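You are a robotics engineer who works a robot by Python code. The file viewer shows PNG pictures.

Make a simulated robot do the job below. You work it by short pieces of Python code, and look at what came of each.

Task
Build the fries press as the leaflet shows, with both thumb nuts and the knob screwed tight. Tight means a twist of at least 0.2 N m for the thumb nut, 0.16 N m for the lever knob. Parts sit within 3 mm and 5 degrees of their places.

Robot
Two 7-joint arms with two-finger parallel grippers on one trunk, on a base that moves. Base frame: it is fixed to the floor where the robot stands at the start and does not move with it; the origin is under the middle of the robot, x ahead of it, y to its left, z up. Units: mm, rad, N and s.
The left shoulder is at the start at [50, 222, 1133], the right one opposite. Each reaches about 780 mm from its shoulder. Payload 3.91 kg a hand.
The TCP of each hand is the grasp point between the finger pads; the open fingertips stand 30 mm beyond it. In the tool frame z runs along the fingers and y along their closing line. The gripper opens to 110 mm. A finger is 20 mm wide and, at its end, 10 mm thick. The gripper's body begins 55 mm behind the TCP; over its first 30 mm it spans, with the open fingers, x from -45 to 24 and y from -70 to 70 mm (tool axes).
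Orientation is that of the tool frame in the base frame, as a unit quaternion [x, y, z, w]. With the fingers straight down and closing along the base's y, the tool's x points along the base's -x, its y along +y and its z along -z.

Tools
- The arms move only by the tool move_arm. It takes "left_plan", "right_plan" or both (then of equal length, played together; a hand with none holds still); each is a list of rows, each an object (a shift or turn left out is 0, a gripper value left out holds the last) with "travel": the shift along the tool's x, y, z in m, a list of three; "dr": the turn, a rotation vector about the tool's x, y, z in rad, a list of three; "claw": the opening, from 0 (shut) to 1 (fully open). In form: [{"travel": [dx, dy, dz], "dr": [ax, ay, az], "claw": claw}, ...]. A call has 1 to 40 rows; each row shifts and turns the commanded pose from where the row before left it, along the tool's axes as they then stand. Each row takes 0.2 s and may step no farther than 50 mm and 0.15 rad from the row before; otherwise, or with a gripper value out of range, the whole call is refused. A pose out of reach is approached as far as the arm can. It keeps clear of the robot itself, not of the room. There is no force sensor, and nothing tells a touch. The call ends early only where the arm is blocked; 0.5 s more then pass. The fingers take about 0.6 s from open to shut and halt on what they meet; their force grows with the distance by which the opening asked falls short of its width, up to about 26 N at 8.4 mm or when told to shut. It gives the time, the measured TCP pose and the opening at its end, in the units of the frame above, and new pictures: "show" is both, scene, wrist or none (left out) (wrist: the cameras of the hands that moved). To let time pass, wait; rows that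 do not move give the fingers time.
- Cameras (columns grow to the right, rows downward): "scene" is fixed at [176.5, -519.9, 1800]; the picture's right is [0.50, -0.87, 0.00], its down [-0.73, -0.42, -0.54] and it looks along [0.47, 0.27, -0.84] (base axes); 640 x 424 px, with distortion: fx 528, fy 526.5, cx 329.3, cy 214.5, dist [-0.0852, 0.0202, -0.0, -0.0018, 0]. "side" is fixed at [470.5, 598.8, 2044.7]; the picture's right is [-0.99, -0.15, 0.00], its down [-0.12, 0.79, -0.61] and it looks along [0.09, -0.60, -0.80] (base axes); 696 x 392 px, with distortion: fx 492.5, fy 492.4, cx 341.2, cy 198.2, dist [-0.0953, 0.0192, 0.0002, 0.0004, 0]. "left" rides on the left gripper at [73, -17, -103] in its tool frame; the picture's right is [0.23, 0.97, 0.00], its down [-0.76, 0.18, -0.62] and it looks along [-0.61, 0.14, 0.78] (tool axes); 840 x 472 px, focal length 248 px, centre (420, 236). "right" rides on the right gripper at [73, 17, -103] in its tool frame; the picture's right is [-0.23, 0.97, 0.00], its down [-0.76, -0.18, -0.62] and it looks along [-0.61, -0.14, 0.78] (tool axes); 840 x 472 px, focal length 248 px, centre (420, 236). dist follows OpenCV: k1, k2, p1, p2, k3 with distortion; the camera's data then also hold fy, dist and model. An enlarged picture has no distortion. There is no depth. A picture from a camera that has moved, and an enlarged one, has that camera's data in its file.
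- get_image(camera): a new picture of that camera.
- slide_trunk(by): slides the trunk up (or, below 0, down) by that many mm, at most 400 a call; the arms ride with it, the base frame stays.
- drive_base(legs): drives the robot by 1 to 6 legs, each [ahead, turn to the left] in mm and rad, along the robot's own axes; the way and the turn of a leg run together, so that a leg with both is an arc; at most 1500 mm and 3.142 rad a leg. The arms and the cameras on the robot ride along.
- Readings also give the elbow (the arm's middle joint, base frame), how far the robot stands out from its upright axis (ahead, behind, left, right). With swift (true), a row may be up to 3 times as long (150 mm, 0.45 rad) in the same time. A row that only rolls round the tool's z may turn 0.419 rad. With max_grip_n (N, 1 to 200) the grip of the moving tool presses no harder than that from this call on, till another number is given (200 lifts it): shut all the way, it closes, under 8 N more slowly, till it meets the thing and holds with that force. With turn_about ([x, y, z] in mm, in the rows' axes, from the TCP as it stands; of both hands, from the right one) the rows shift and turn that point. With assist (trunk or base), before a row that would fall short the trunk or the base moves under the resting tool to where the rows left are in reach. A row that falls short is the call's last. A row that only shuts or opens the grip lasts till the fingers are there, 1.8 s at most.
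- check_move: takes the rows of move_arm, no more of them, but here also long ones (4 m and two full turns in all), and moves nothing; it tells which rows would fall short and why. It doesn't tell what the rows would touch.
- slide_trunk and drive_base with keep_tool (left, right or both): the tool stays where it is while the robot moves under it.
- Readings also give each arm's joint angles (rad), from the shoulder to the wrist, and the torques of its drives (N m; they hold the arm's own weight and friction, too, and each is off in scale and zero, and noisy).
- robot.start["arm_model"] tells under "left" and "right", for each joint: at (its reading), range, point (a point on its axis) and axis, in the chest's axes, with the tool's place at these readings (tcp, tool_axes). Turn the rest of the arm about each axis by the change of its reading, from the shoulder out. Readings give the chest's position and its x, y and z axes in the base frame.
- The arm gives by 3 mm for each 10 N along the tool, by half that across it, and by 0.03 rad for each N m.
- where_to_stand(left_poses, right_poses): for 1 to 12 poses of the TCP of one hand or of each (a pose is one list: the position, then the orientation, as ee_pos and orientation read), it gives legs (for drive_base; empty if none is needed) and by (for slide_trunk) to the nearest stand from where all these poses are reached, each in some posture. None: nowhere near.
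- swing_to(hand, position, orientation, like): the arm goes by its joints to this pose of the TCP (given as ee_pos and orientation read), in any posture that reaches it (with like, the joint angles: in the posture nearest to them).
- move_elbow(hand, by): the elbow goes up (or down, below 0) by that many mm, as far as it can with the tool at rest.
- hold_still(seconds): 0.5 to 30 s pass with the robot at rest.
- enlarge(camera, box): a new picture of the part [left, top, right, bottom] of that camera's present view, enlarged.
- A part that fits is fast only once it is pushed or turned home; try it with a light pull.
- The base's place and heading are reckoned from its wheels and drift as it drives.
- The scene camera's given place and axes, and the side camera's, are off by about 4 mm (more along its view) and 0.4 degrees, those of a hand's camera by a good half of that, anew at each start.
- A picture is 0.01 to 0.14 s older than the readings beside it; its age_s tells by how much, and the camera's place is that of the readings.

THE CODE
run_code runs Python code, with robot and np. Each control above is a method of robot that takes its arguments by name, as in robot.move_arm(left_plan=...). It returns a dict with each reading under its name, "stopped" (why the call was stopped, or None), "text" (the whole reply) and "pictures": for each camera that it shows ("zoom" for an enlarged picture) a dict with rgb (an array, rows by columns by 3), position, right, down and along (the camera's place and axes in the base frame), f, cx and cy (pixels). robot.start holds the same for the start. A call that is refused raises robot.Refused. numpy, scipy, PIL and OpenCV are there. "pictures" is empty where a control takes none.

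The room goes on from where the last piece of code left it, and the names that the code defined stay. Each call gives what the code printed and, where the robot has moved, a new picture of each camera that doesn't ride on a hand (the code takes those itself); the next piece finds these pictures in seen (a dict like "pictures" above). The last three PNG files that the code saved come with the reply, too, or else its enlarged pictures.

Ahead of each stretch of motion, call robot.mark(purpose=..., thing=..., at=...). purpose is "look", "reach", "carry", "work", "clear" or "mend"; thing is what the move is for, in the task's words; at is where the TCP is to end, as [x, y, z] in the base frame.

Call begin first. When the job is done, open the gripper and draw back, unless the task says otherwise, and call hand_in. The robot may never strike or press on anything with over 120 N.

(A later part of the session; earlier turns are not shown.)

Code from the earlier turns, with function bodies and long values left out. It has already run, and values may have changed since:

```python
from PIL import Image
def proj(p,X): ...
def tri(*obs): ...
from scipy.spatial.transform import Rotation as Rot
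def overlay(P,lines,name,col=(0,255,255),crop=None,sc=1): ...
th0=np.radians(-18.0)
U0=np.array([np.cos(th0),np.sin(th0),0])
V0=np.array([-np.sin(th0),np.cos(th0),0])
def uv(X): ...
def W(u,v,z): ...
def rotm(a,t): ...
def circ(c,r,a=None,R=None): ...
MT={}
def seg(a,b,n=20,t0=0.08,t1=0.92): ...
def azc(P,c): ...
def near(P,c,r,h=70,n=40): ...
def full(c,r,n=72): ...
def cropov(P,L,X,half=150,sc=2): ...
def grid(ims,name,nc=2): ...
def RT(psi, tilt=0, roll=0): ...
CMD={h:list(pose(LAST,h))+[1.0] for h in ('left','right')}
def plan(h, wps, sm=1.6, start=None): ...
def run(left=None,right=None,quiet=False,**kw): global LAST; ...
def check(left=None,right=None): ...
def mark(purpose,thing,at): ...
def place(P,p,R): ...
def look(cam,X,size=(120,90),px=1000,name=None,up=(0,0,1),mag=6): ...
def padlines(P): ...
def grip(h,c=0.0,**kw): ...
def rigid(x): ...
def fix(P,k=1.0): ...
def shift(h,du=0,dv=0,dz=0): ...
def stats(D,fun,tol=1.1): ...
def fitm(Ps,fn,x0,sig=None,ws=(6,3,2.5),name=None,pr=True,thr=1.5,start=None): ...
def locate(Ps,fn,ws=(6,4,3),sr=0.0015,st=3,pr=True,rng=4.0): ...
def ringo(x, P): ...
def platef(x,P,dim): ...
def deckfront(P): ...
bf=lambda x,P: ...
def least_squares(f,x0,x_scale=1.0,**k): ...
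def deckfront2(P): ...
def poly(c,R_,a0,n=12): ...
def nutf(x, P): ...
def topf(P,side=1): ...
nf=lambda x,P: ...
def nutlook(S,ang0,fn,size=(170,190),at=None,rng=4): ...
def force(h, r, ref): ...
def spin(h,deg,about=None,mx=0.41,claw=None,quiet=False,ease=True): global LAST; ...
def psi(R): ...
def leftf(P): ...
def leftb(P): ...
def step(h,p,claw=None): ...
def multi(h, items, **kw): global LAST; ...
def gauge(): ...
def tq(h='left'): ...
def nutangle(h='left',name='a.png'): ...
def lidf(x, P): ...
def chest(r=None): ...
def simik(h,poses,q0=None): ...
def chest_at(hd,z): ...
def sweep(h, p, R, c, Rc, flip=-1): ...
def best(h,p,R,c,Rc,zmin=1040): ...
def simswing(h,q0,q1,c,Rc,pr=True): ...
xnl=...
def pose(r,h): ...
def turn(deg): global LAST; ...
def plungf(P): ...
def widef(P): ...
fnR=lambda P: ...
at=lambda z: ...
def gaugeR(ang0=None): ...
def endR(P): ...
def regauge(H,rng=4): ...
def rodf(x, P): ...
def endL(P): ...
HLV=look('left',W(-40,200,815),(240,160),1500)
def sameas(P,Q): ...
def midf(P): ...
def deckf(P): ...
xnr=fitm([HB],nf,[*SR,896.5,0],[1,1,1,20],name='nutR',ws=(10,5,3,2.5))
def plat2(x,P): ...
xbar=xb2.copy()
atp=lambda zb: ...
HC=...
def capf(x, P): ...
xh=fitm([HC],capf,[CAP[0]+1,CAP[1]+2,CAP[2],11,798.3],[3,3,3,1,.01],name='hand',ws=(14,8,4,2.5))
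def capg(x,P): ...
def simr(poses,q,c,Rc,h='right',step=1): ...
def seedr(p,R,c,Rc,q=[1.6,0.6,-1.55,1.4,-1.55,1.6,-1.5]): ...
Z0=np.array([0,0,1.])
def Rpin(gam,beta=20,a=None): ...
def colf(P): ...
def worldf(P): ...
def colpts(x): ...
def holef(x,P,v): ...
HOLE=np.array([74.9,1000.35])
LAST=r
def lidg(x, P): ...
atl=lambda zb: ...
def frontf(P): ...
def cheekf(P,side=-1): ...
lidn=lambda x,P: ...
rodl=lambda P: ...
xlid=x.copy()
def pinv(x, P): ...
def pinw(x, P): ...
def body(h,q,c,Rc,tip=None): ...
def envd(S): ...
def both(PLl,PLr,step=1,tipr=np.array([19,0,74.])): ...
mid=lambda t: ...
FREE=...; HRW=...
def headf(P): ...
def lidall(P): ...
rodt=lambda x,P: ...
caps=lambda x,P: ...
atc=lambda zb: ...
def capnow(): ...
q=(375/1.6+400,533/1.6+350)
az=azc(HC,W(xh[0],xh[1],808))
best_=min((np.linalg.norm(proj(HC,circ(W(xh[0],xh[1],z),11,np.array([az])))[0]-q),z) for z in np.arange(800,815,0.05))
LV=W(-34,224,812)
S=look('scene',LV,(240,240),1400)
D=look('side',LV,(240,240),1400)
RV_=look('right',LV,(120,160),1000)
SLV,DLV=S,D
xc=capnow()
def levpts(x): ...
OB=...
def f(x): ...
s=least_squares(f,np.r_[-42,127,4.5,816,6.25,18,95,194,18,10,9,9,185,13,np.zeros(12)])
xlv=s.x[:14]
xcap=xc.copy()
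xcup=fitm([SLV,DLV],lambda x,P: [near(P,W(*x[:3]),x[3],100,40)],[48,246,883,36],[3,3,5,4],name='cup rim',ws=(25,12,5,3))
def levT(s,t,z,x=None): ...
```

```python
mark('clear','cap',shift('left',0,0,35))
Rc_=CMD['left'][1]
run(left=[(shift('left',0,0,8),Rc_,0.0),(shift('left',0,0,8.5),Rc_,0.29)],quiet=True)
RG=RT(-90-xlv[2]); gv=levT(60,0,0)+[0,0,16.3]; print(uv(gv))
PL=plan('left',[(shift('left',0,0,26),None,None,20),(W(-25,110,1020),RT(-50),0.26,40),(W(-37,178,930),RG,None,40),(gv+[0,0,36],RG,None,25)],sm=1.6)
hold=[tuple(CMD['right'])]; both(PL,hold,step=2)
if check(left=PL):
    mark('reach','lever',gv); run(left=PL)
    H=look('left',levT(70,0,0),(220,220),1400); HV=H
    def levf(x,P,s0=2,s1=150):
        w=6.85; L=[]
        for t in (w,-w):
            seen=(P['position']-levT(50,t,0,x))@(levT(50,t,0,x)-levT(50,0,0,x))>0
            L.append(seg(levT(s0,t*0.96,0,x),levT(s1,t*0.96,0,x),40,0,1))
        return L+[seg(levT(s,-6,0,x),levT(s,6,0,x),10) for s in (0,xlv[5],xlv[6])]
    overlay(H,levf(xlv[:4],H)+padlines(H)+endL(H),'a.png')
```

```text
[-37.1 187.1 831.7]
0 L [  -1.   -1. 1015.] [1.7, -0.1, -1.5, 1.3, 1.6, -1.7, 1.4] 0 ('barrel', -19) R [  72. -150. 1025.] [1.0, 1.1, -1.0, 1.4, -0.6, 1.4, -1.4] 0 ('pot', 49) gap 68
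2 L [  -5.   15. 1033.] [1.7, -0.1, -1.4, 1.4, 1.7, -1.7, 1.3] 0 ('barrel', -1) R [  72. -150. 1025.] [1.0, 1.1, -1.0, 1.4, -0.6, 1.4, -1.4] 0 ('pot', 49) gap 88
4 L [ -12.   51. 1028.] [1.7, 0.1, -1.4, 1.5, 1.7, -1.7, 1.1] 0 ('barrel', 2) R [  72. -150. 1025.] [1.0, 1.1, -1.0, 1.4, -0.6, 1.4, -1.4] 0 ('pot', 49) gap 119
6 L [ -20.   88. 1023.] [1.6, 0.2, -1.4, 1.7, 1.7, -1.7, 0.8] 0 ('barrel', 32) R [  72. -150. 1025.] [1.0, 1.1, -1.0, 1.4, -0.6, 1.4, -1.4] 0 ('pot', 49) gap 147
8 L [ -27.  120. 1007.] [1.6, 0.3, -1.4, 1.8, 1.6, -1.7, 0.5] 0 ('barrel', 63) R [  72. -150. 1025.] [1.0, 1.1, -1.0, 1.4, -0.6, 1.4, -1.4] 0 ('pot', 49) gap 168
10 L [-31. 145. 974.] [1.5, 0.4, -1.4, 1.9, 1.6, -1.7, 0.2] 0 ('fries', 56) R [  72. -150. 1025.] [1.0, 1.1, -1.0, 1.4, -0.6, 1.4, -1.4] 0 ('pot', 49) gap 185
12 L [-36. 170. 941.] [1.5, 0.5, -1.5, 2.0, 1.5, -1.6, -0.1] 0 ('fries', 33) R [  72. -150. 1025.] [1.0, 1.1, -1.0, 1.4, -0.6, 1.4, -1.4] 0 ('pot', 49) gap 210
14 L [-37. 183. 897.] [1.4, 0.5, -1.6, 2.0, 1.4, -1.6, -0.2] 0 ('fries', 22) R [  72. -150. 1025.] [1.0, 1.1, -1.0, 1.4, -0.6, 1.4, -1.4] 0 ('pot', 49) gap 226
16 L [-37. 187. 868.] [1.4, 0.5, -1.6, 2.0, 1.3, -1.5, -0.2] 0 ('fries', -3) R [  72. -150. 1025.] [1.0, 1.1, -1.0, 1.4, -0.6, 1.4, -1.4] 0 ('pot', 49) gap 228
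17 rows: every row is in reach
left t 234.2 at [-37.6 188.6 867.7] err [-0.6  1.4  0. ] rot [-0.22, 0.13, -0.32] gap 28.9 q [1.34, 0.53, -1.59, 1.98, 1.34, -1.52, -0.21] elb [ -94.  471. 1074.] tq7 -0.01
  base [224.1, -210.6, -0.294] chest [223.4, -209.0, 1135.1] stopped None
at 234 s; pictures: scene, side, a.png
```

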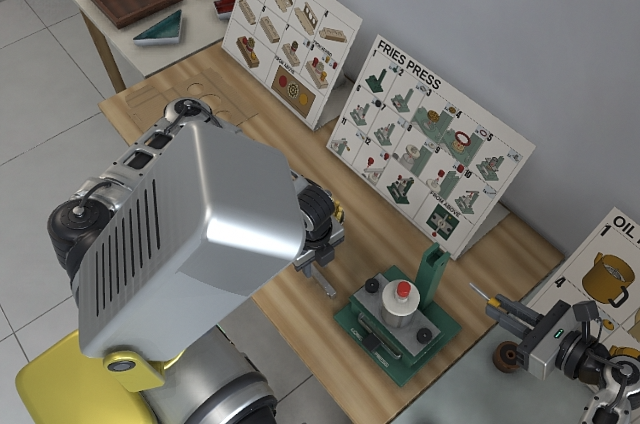

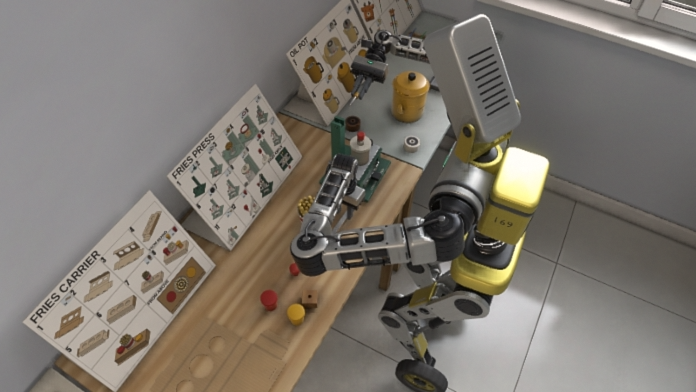

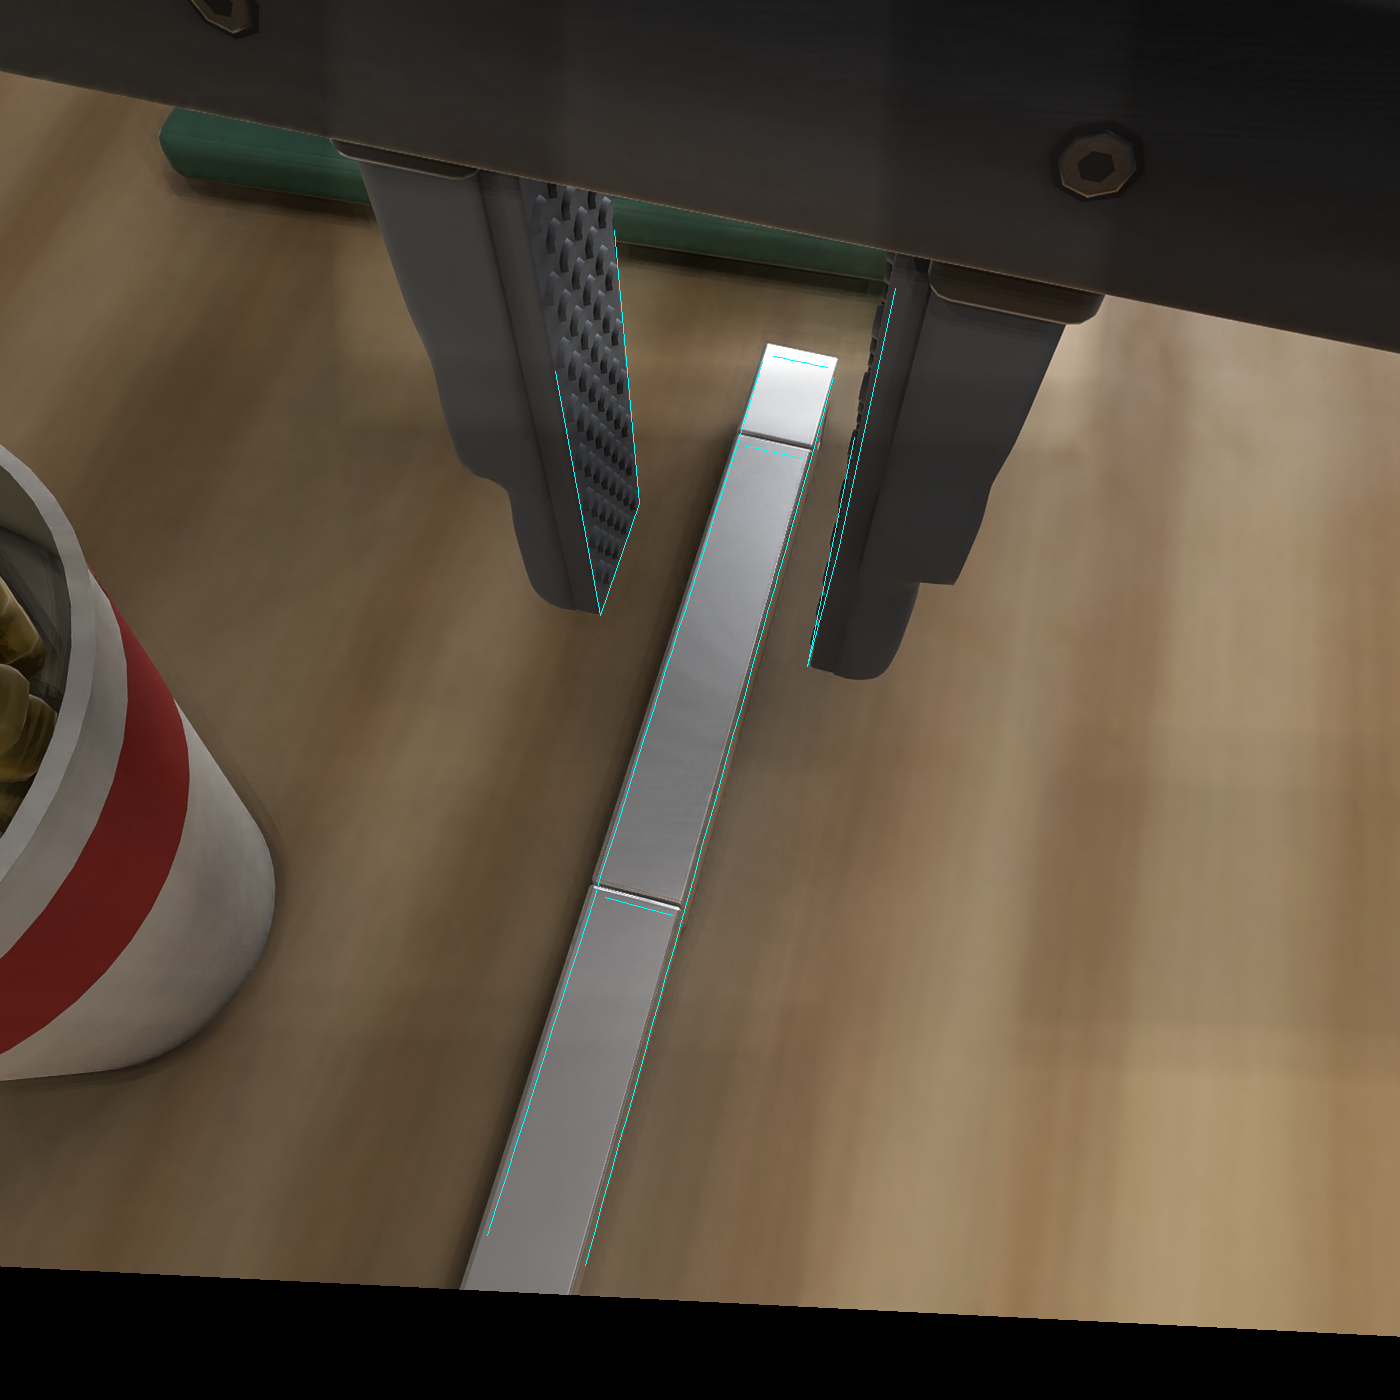

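```python
def pnp(P,obs,sig=(3,3,3,.002,.002,.008)):
    h=P['cam']; tp,tR=P.get('tool0',P['tool']); P['tool0']=(tp,tR)
    def put(x):
        R=Rot.from_rotvec(x[3:]).as_matrix()@tR; p=tp+x[:3]; P['tool']=(p,R); place(P,p+R@MT[h][0],R@MT[h][1])
    def f(x): put(x); return np.r_[np.concatenate([(proj(P,X[None])[0]-q)/1.0 for X,q in obs]),x/np.array(sig)]
    s=least_squares(f,np.zeros(6),x_scale=sig); put(s.x); p,R=P['tool']; d=lambda a: np.array([a@U0,a@V0,a[2]])
    print('true',uv(p),'-read',d(p-tp),'-cmd',d(p-P['cmd'][0]),'rot',np.round(np.degrees(s.x[3:]),2).tolist(),'res',np.round(s.fun[:-6],1)); return p,R
pts=levpts(xlv)
p,R=pnp(HV,[(W(*pts[k]),q) for k,q in dict(eP=(767,344),eM=(838,358),s1P=(741,433),s1M=(813,449),s2P=(593,884),s2M=(682,907)).items()])
print('yaw of the hand',psi(R),'lever',-90-xlv[2])
H=look('right',W(10,200,900),(200,160),1000); Image.fromarray(H['rgb']).save('a.png')
D=look('side',W(20,220,900),(200,160),1000); Image.fromarray(D['rgb']).save('b.png')
```

```text
true [-37.7 189.6 865.8] -read [-0.1  1.  -1.9] -cmd [-0.7  2.5 -1.9] rot [-0.03, 0.0, 0.24] res [ 1.5 -0.6  0.2  0.3 -1.4 -0.1 -0.8  0.1  1.5 -0.2 -1.   0.5]
yaw of the hand -94.38830086028608 lever -94.31659172348675
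at 234 s; pictures: a.png, b.png
```

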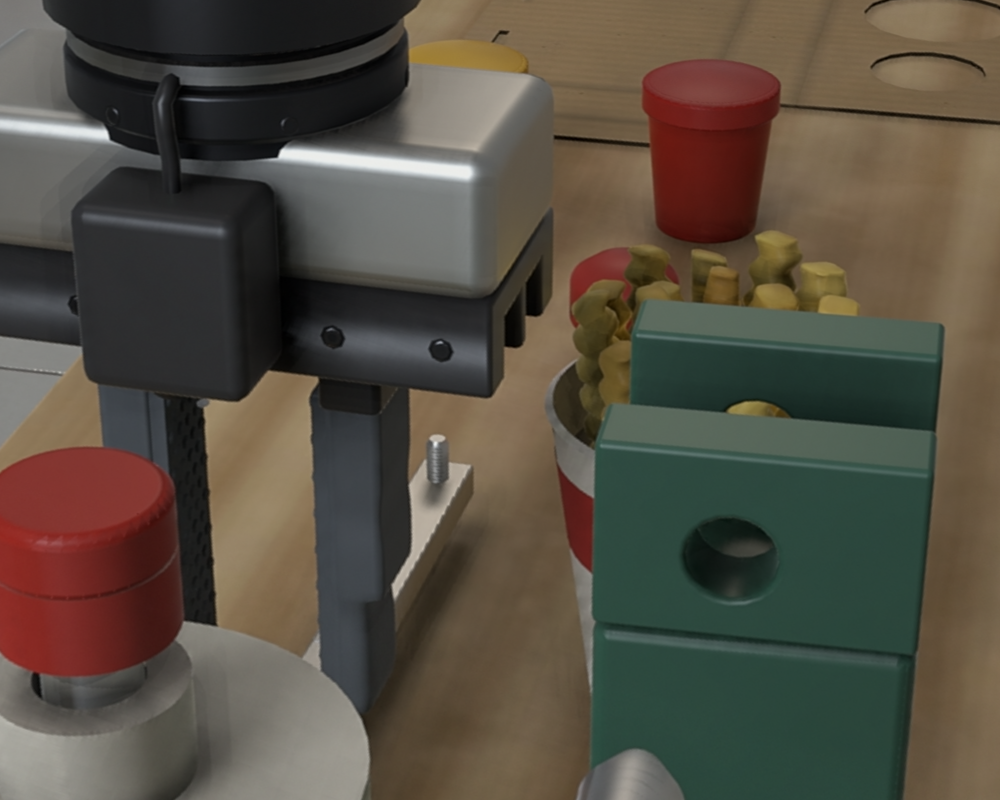

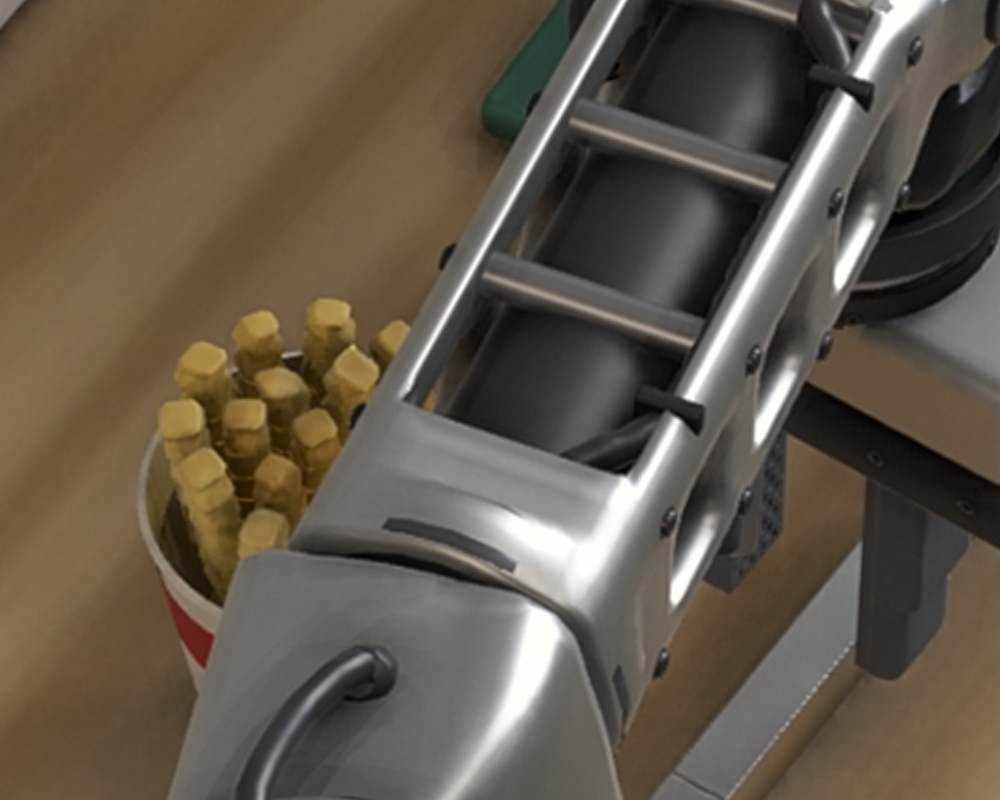

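```python
fix(HV)
run(left=plan('left',[(gv+[0,0,18],None,0.24,14),(gv+[0,0,0.4],None,0.22,11)],sm=1.4))
grip('left',0.0)
H=look('left',levT(70,0,0),(220,220),1400); HV2=H
overlay(H,levf(xlv[:4],H)+padlines(H),'a.png')
```

```text
left t 235.7 at [-35.9 186.5 833.8] err [ 1.1 -0.6  1.7] rot [-0.22, 0.13, -0.32] gap 24.9 q [1.28, 0.51, -1.63, 1.93, 1.26, -1.47, -0.22] elb [ -94.  467. 1056.] tq7 -0.04
  base [224.1, -210.6, -0.294] chest [223.4, -209.0, 1135.1] stopped None
left t 236.3 at [-36.  185.6 832. ] err [ 1.1 -1.5 -0.1] rot [-0.22, 0.13, -0.32] gap 13.4 q [1.28, 0.51, -1.63, 1.93, 1.26, -1.47, -0.22] elb [ -96.  468. 1060.] tq7 -0.07
  base [224.1, -210.6, -0.294] chest [223.4, -209.1, 1135.0] stopped None
at 236 s; pictures: scene, side, a.png
```

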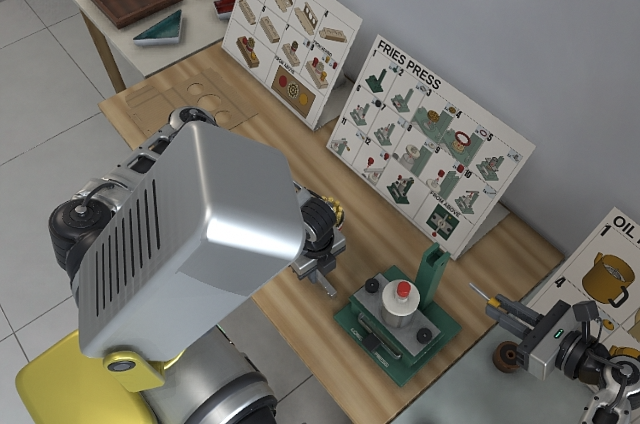

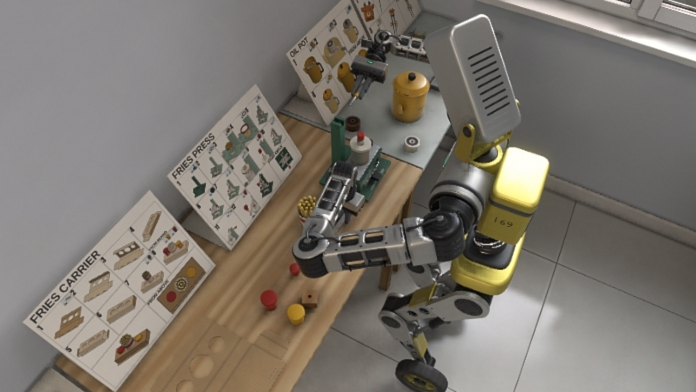

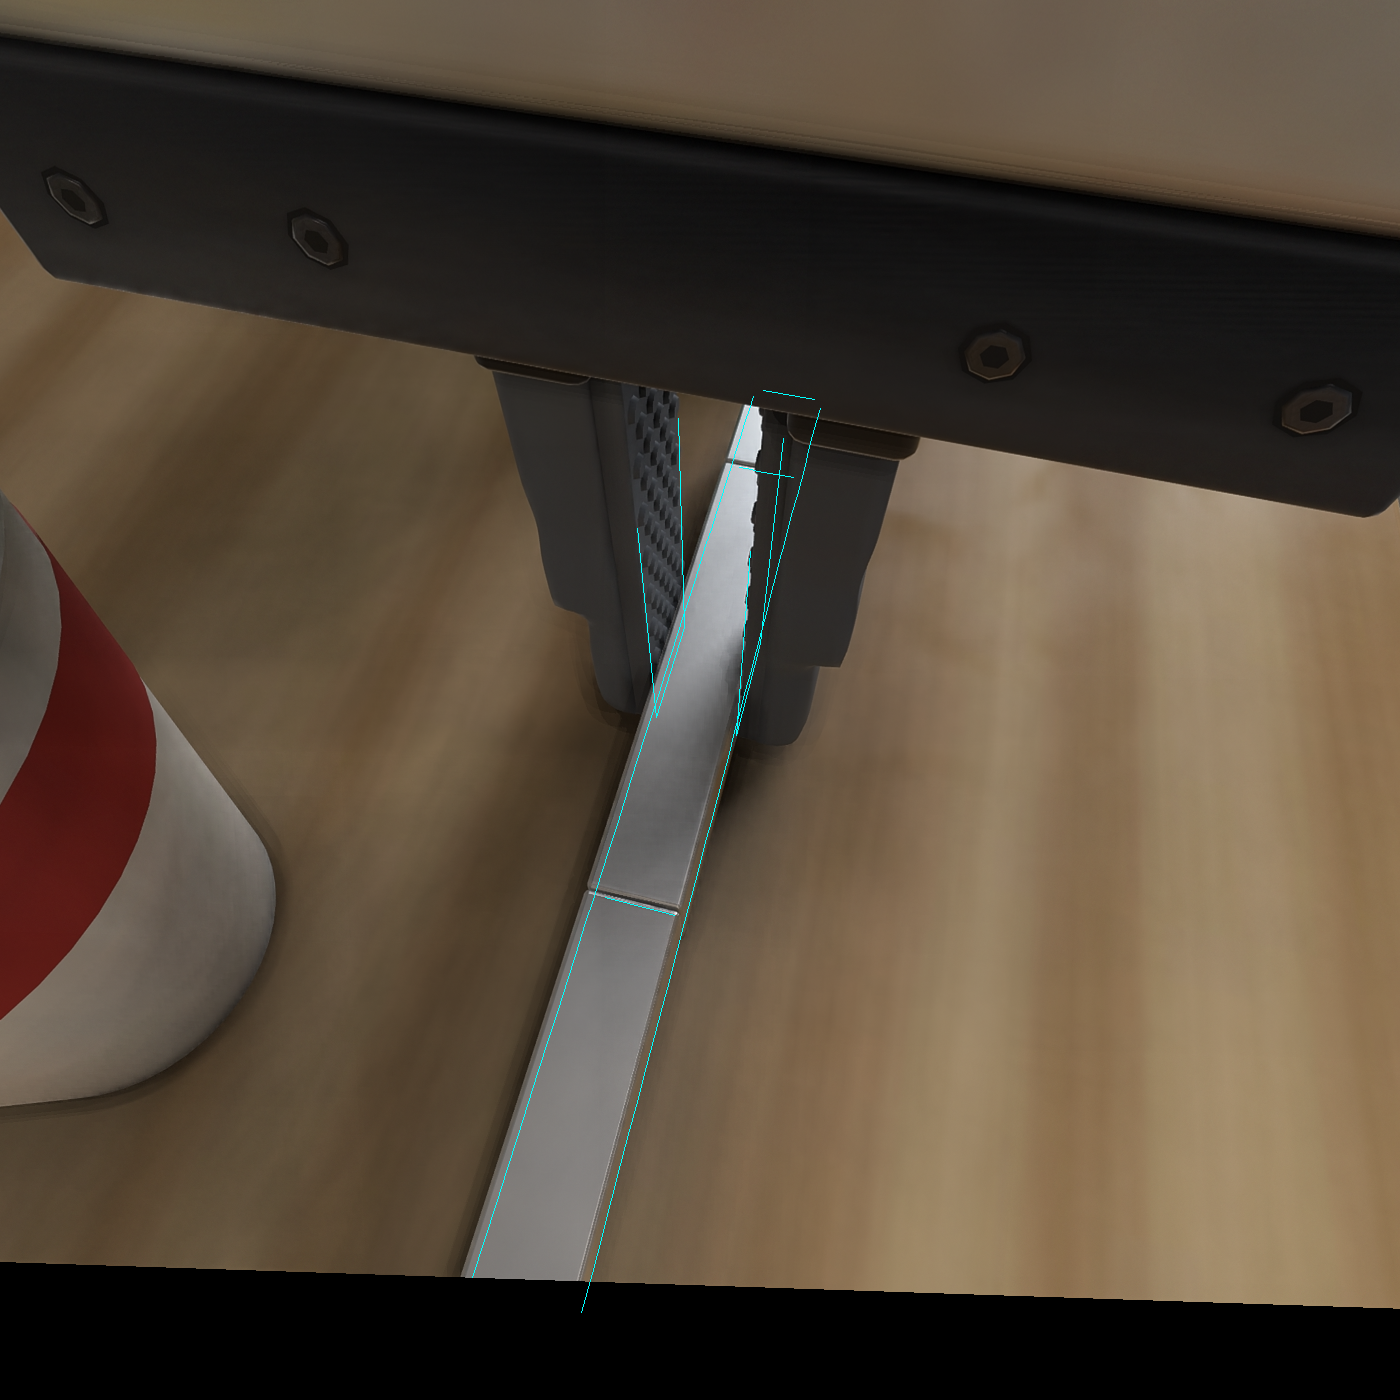

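```python
LVT=np.array([-60.0,0,16.5])   # top of the pivot end in the tool
R0=RT(-0.1); atv=lambda zb,du=0: W(HOLE[0]+9.2+du,-0.1,zb+17.5)-R0@LVT
mark('carry','lever',atv(991.5))
PL=plan('left',[(shift('left',0,0,70),None,None,25),(W(-35,175,990),RT(-75),None,35),(W(0,75,1062),RT(-18),None,40),(atv(1026,-1),R0,None,30),(atv(1017,-1),R0,None,12)],sm=1.8)
both(PL,[tuple(CMD['right'])],step=2)
if check(left=PL):
    run(left=PL); FREE=LAST
    H=look('left',W(10,0,990),(230,230),1500); HV3=H; p,R=pose(LAST,'left')
    def levw(x,s,t,z): # x: u,v,z of the top of the pivot end, yaw, pitch (stud end up), in the press frame
        Rl=rotm([0,0,1],th0+np.radians(x[3]))@rotm([0,1,0],np.radians(x[4])); return W(*x[:3])+Rl@np.array([-s,t,z])
    x0=np.r_[uv(p+R@LVT),psi(R),0]
    lw=lambda x: [seg(levw(x,0,t,z),levw(x,194 if z==0 else 104,t,z),20,0,1) for t in (7,-7) for z in (0,-17.5)]+[seg(levw(x,s,-7,0),levw(x,s,7,0),5,0,1) for s in (0,20.8,103.9,194)]
    overlay(H,lw(x0)+frontf(H)[:-1],'a.png')
    H=look('right',W(30,0,1000),(200,160),1500); HRW=H; overlay(H,lw(x0)+headf(H),'b.png')
    S=look('scene',W(0,0,1020),(230,230),1200); D=look('side',W(0,0,1020),(230,230),1200); SV3,DV3=S,D
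    grid([cropov(P,lw(x0),W(0,0,1020),600,0.8) for P in (S,D)],'c.png')
```

```text
0 L [-37. 187. 839.] [1.3, 0.5, -1.6, 1.9, 1.3, -1.5, -0.2] 0 ('fries', -10) R [  72. -150. 1025.] [1.0, 1.1, -1.0, 1.4, -0.6, 1.4, -1.4] 0 ('pot', 49) gap 225
2 L [-37. 187. 883.] [1.4, 0.5, -1.6, 2.0, 1.4, -1.6, -0.2] 0 ('fries', 8) R [  72. -150. 1025.] [1.0, 1.1, -1.0, 1.4, -0.6, 1.4, -1.4] 0 ('pot', 49) gap 229
4 L [-36. 182. 942.] [1.5, 0.5, -1.5, 2.0, 1.5, -1.7, -0.0] 0 ('fries', 26) R [  72. -150. 1025.] [1.0, 1.1, -1.0, 1.4, -0.6, 1.4, -1.4] 0 ('pot', 49) gap 220
6 L [-32. 167. 995.] [1.6, 0.4, -1.4, 1.9, 1.6, -1.7, 0.3] 0 ('fries', 55) R [  72. -150. 1025.] [1.0, 1.1, -1.0, 1.4, -0.6, 1.4, -1.4] 0 ('pot', 49) gap 208
8 L [ -22.  139. 1016.] [1.6, 0.3, -1.4, 1.8, 1.7, -1.8, 0.5] 0 ('barrel', 82) R [  72. -150. 1025.] [1.0, 1.1, -1.0, 1.4, -0.6, 1.4, -1.4] 0 ('pot', 49) gap 186
10 L [ -13.  111. 1036.] [1.7, 0.2, -1.4, 1.7, 1.7, -1.8, 0.8] 0 ('barrel', 59) R [  72. -150. 1025.] [1.0, 1.1, -1.0, 1.4, -0.6, 1.4, -1.4] 0 ('pot', 49) gap 170
12 L [  -3.   83. 1056.] [1.7, 0.1, -1.4, 1.6, 1.7, -1.8, 1.0] 0 ('barrel', 44) R [  72. -150. 1025.] [1.0, 1.1, -1.0, 1.4, -0.6, 1.4, -1.4] 0 ('pot', 49) gap 145
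14 L [  12.   37. 1061.] [1.7, -0.0, -1.4, 1.3, 1.7, -1.8, 1.2] 0 ('barrel', 27) R [  72. -150. 1025.] [1.0, 1.1, -1.0, 1.4, -0.6, 1.4, -1.4] 0 ('pot', 49) gap 99
16 L [  23.    1. 1054.] [1.7, -0.2, -1.4, 1.1, 1.7, -1.8, 1.3] 0 ('barrel', 20) R [  72. -150. 1025.] [1.0, 1.1, -1.0, 1.4, -0.6, 1.4, -1.4] 0 ('pot', 49) gap 61
17 L [  23.    0. 1051.] [1.7, -0.2, -1.4, 1.1, 1.7, -1.8, 1.3] 0 ('barrel', 17) R [  72. -150. 1025.] [1.0, 1.1, -1.0, 1.4, -0.6, 1.4, -1.4] 0 ('pot', 49) gap 60
18 rows: every row is in reach
left t 240.4 at [  25.4   -3.3 1053.1] err [ 2.3 -3.3  2.1] rot [-0.11, 0.02, -0.12] gap 13.4 q [1.78, -0.17, -1.47, 1.13, 1.72, -1.72, 1.31] elb [ -67.  267. 1194.] tq7 -0.09
  base [224.1, -210.6, -0.294] chest [223.4, -209.0, 1135.3] stopped None
at 240 s; pictures: scene, side, a.png, b.png, c.png
```

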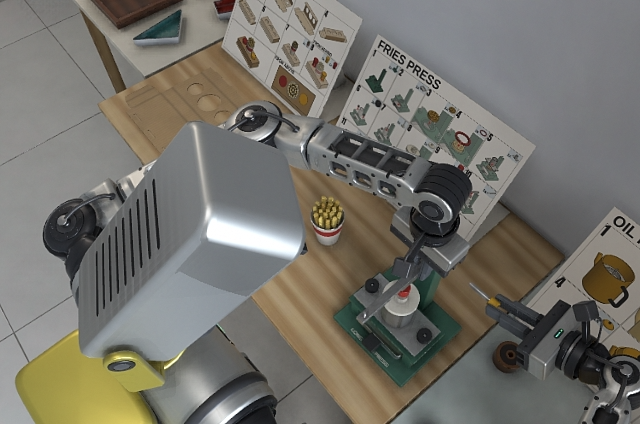

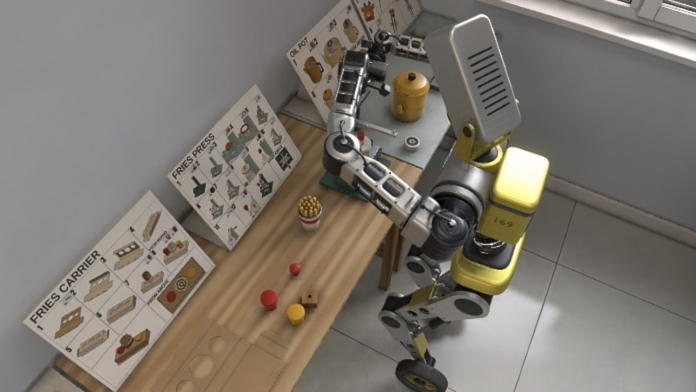

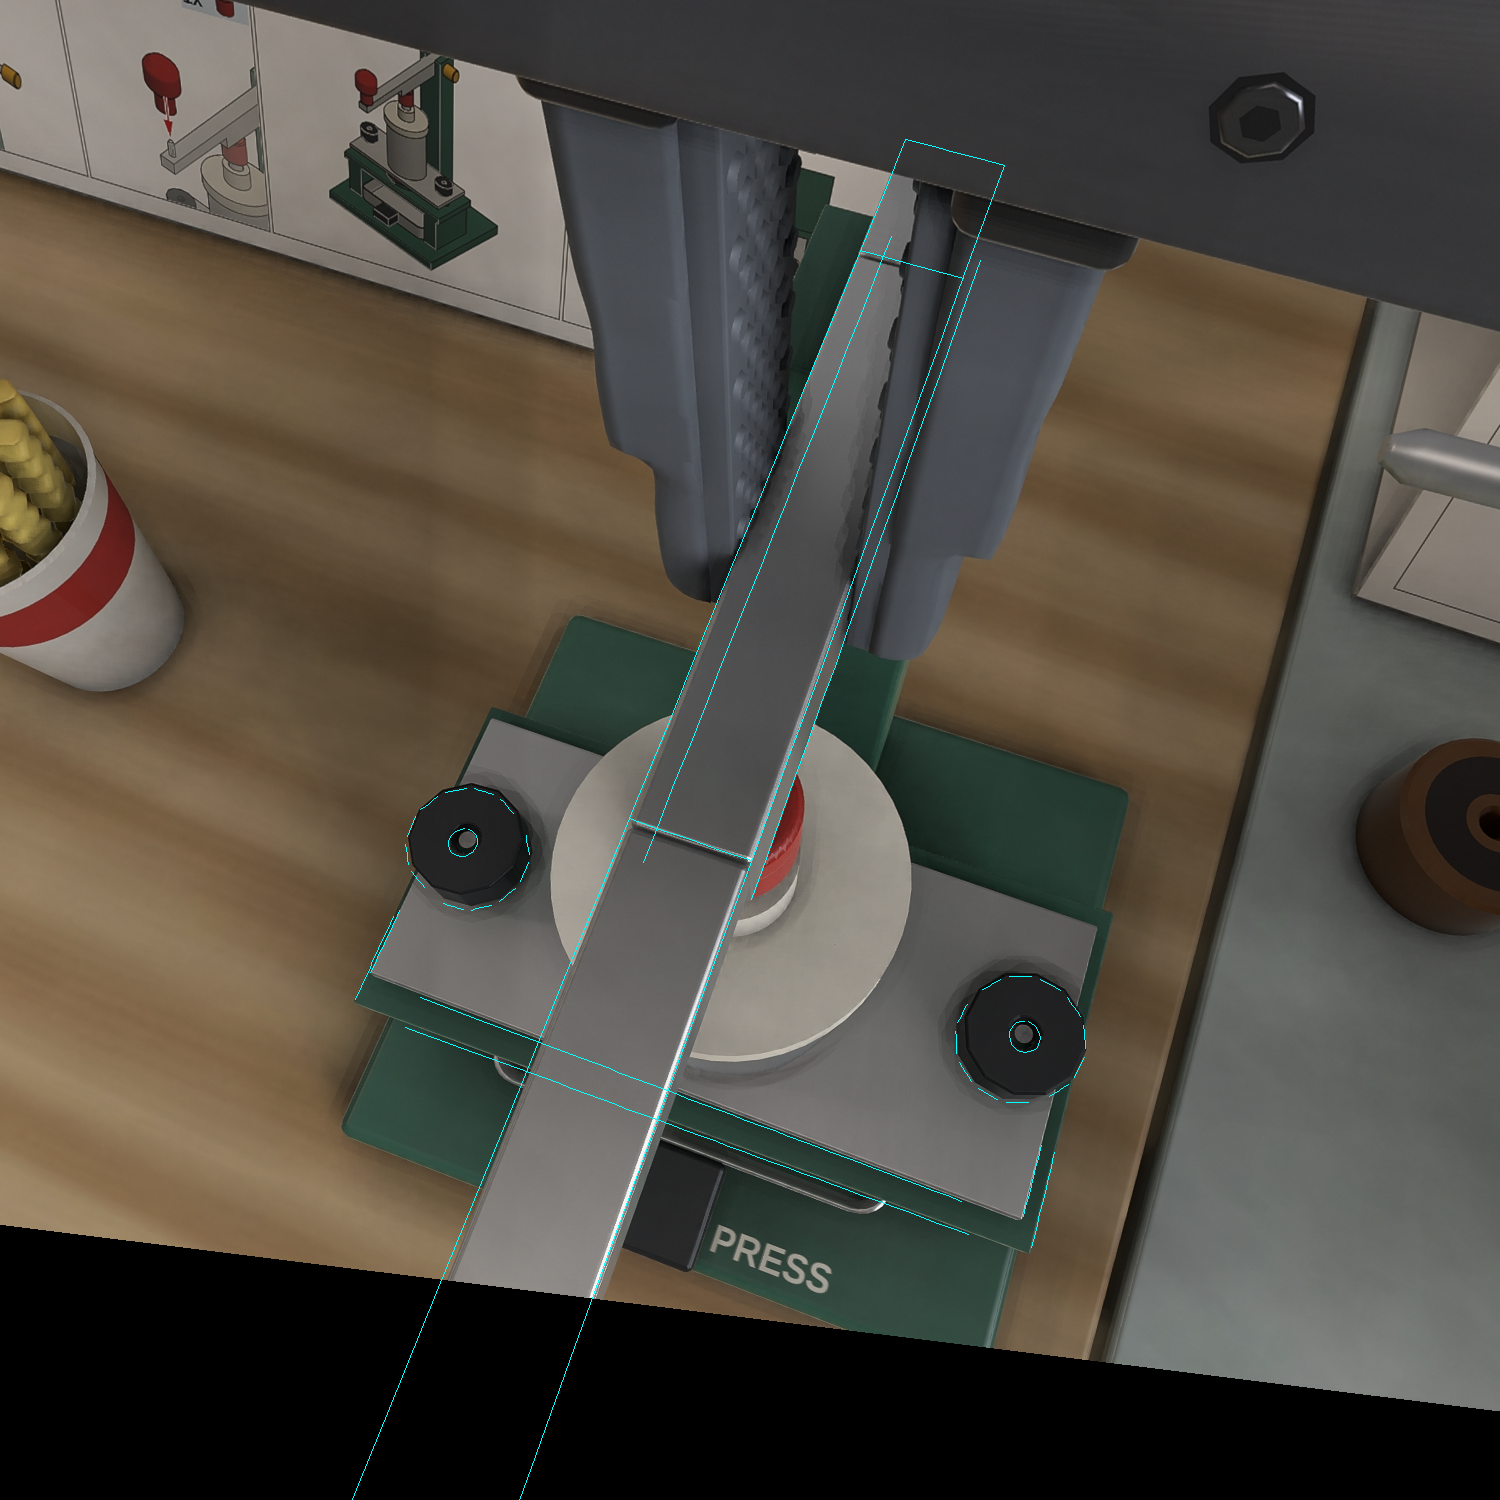

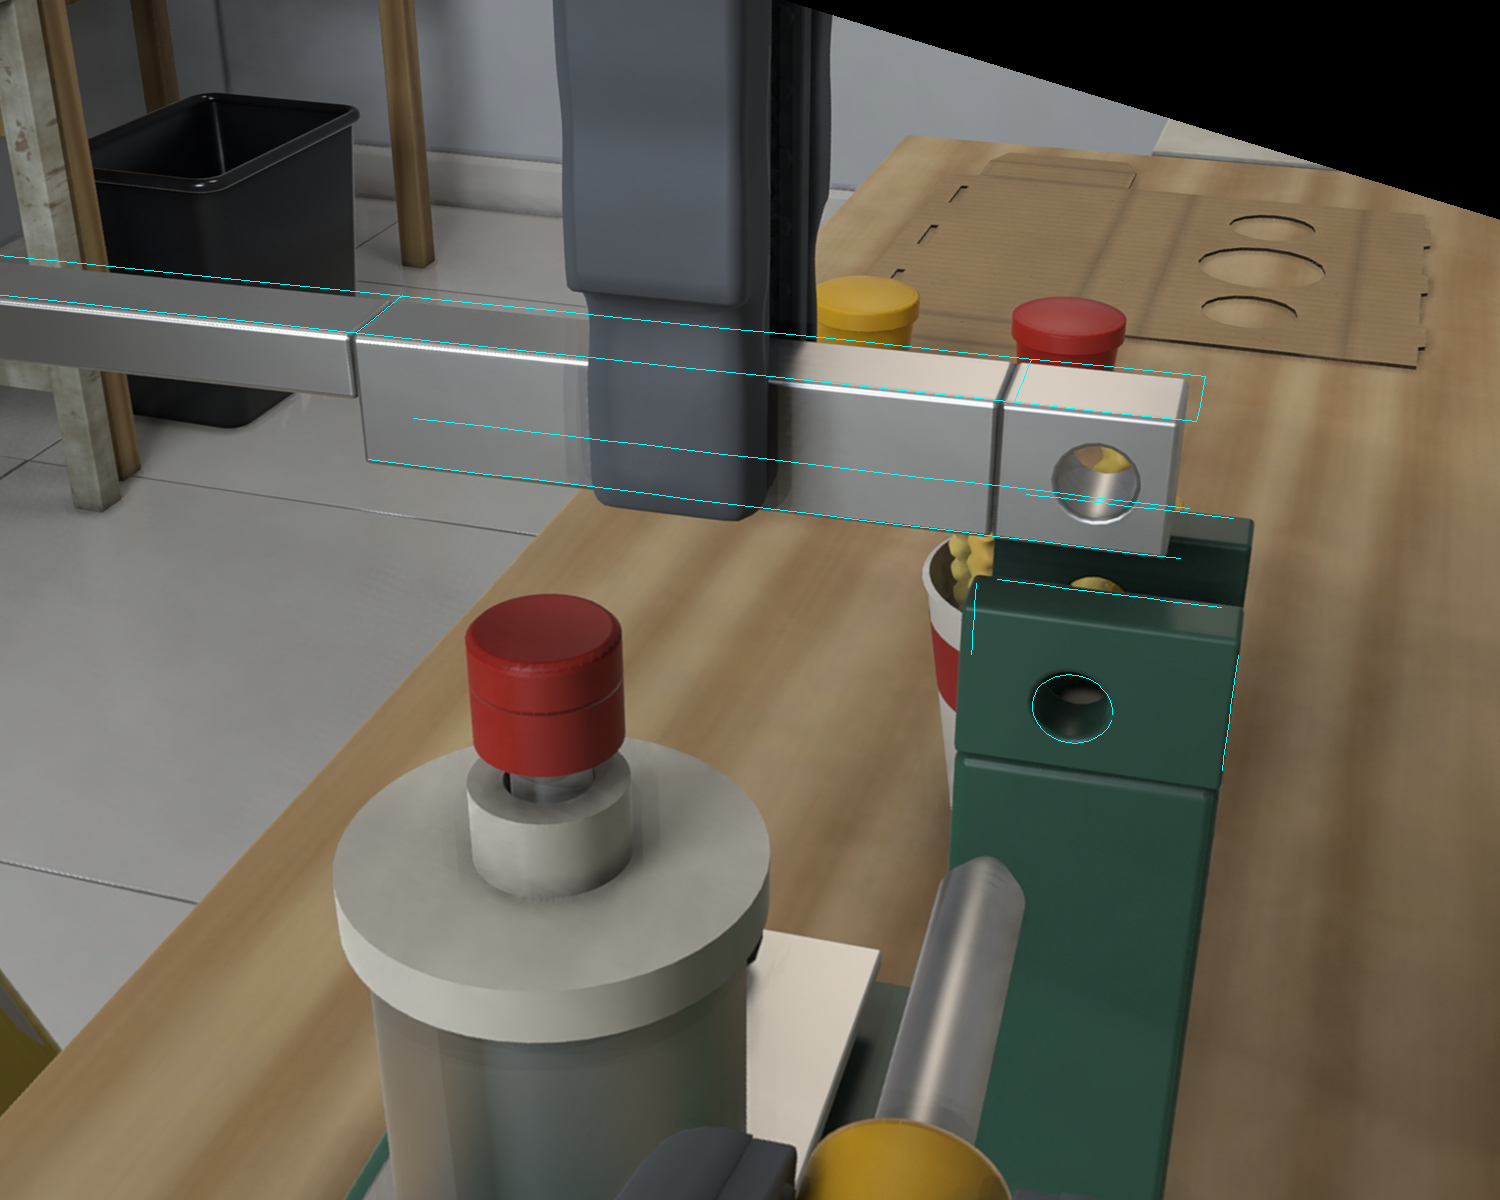

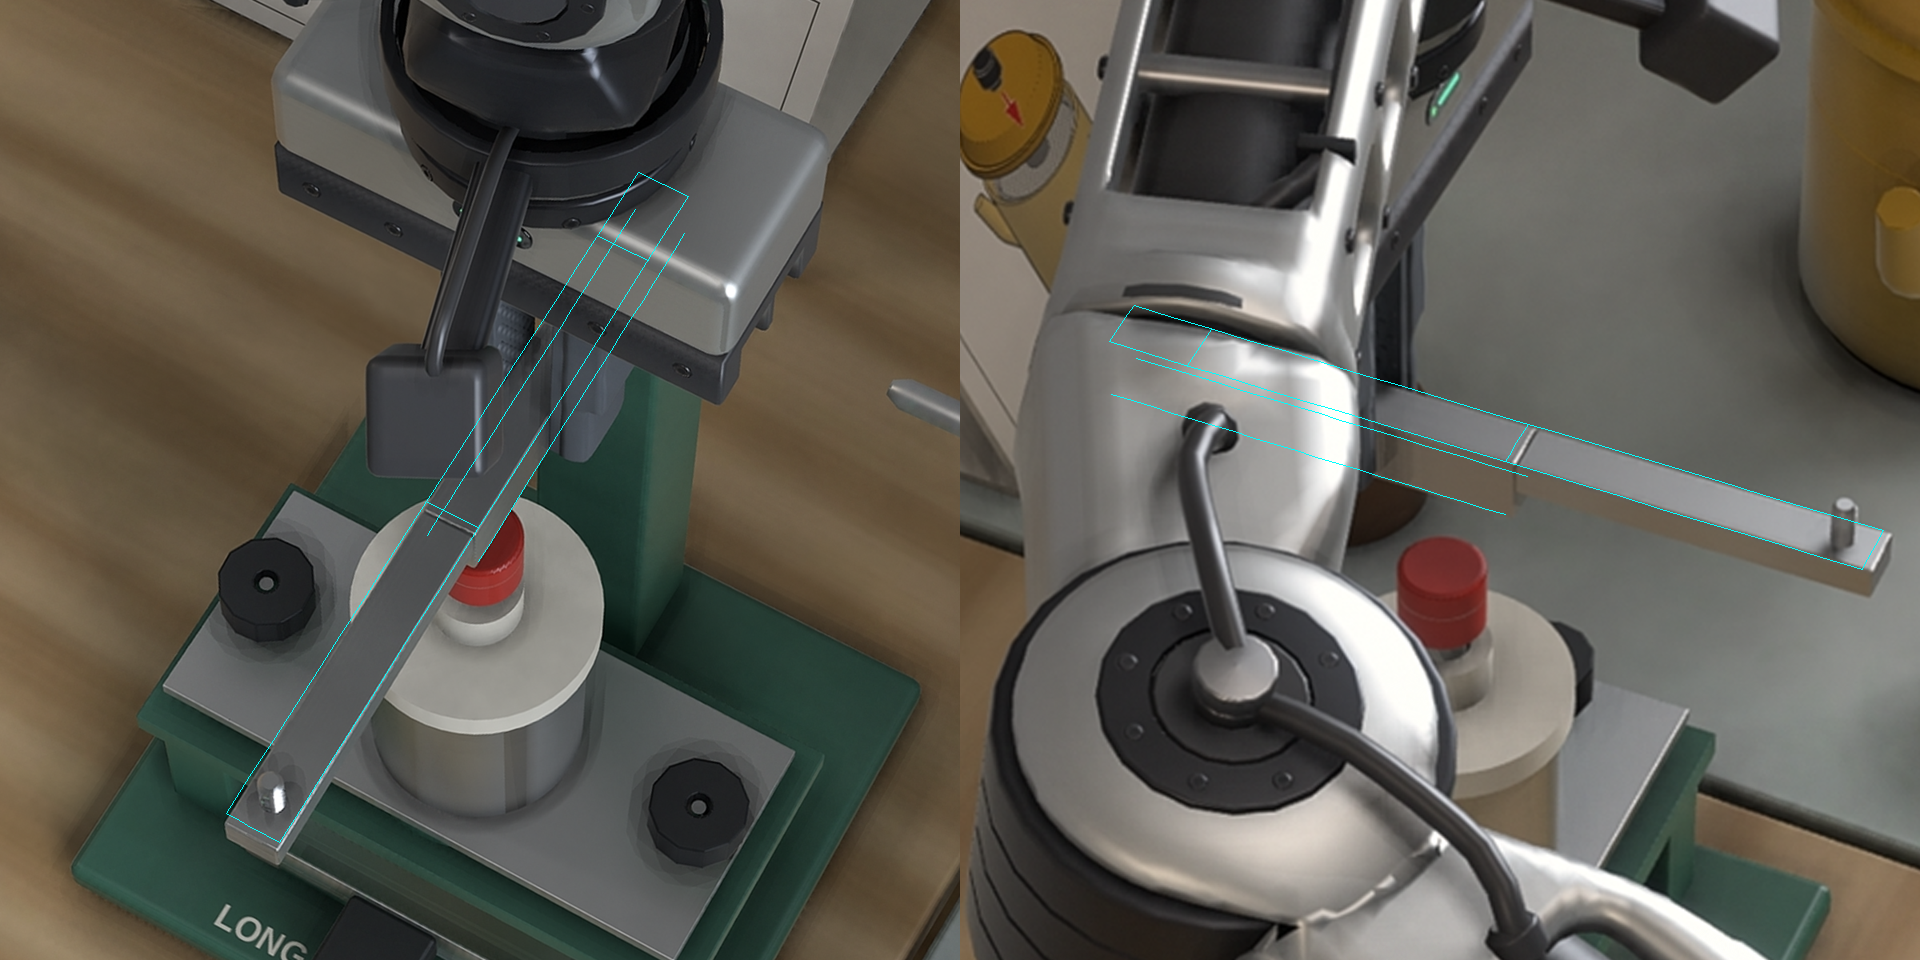

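```python
def partf(P):
    t=rigid(xbar); a,b=34.85,80.0
    return nf(xnl,P)+nf(xnr,P)+[seg(W(-42,-85,866.1),W(-42,-15,866.1),20),seg(W(-42,55,866.1),W(-42,85,866.1),12),seg(t(-a,-79,0),t(-a,-10,0),20),seg(t(-a,50,0),t(-a,79,0),12)]+deckf(P)[1:3]+plat2(xbar,P)[1:3]+[circ(W(xlid[0],xlid[1],xlid[2]-13.05),32.5,th0+np.radians(np.linspace(-150,-50,30))),circ(W(xlid[0],xlid[1],xlid[2]-13.05),32.5,th0+np.radians(np.linspace(50,110,20)))]
def head2(P): return [c for i,c in enumerate(headf(P)) if i in (0,2,4)]
p,R=locate(HV3,partf,sr=0.004); pr_,Rr_=locate(HRW,lambda P: head2(P)+lidall(P),sr=0.004)
LD=dict(th=17.6,sh=9.2,zh=9.0,rh=4.7,s1=20.8,s2=103.9,L=194.0,w=7.0)
def levc(x,P,d=None):
    d=d or LD; w=d['w']; T=lambda s,t,z: levw(x,s,t,z); cam=P['cam']
    Rl=rotm([0,0,1],th0+np.radians(x[3])); Rh=np.array([Rl[:,0],Z0,-Rl[:,1]]).T
    if cam=='left': return [seg(T(22,w-.15,-.15),T(42,w-.15,-.15),10),seg(T(76,w-.15,-.15),T(145,w-.15,-.15),30),seg(T(76,-w,-d['th']+.3),T(102,-w,-d['th']+.3),12),seg(T(106,-w,-7.8),T(140,-w,-7.8),14)]
    if cam=='right': return [circ(T(d['sh'],-w,-d['zh']),d['rh'],np.linspace(0,2*np.pi,36,endpoint=False),Rh),seg(T(1,w-.3,0),T(44,w-.3,0),20),seg(T(80,w-.3,0),T(150,w-.3,0),20),seg(T(22,-w+.2,-d['th']),T(46,-w+.2,-d['th']),12),seg(T(74,-w+.2,-d['th']),T(103,-w+.2,-d['th']),12),seg(T(0,-w+.3,-1),T(0,-w+.3,-10),8),seg(T(d['s2'],-w+.3,-10),T(d['s2'],-w+.3,-17),8)]
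    if cam=='scene': return [seg(T(110,w-.15,-.15),T(192,w-.15,-.15),30),seg(T(d['L'],-w,-7.8),T(d['L'],w,-7.8),10),seg(T(110,-w,-7.8),T(192,-w,-7.8),30)]
    return [seg(T(110,-w+.2,0),T(175,-w+.2,0),20),seg(T(110,w-.2,-8),T(192,w-.2,-8),20),seg(T(d['L'],-w,-7.8),T(d['L'],w,-7.8),10)]
Ps=[HV3,HRW,SV3,DV3]
x0=np.r_[uv(p+R@LVT)-[1.5,0,0],psi(R),0]
xv=fitm(Ps,levc,x0,[3,3,3,2,2],name='lever',ws=(14,8,4,2.5))
def fd(y,P): return levc(y[:5],P,dict(LD,th=y[5],sh=y[6],zh=y[7],rh=y[8],s2=y[9],L=y[10]))
y=fitm(Ps,fd,np.r_[xv,17.6,9.2,9,4.7,103.9,194],[2,2,2,1,1,1,1,1,1,1,1],name='lever+dims',ws=(6,3,2.5)); LD.update(th=y[5],sh=y[6],zh=y[7],rh=y[8],s2=y[9],L=y[10]); xv=y[:5]
print('pivot top in tool',R.T@(W(*xv[:3])-p),'hand yaw',psi(R),'hole',uv(levw(xv,LD['sh'],0,-LD['zh'])))
overlay(HRW,levc(xv,HRW)+head2(HRW),'a.png',crop=[300,250,1350,850],sc=1.6); overlay(HV3,levc(xv,HV3)+partf(HV3),'b.png',crop=[330,150,1150,1350])
```

```text
true [  24.5   -3.4 1053. ] -read [-0.9 -0.1 -0.1] -cam [-1.4 -1.1  0.5] -cmd [ 1.4 -3.4  2. ] rot [0.01, -0.02, 0.22] 14/24 5/5 5/5 5/5 5/5 4/5 5/5 5/5 5/5 5/5 5/5 5/5 4/5 15/24 0/5 3/5 1/5 5/5 5/5 5/5 5/5 3/5 5/5 5/5 5/5 5/5 20/20 11/12 20/20 12/12 4/14 10/14 12/12 12/12 27/30 20/20
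true [  74.2 -150.1 1023.2] -read [ 0.4 -1.3  0. ] -cam [ 1.2 -1.5 -2. ] -cmd [ 2.2 -0.1 -1.8] rot [0.13, 0.1, -0.02] 35/40 10/10 13/14 24/24 46/50 28/30
lever [83.17, -3.42, 1035.97, -0.09, 0.02] 0/10 21/30 12/12 1/14 12/36 20/20 20/20 12/12 12/12 0/8 0/8 23/30 10/10 25/30 20/20 11/20 10/10
lever+dims [83.36, -3.4, 1035.92, -0.09, 0.04, 17.54, 8.53, 8.62, 4.93, 103.9, 194.28] 3/10 20/30 12/12 0/14 33/36 20/20 20/20 12/12 12/12 8/8 0/8 23/30 10/10 25/30 20/20 7/20 10/10
pivot top in tool [-58.8  -0.   17.2] hand yaw -0.005115711466954234 hole [  74.8   -3.4 1027.3]
at 240 s; pictures: a.png, b.png
```

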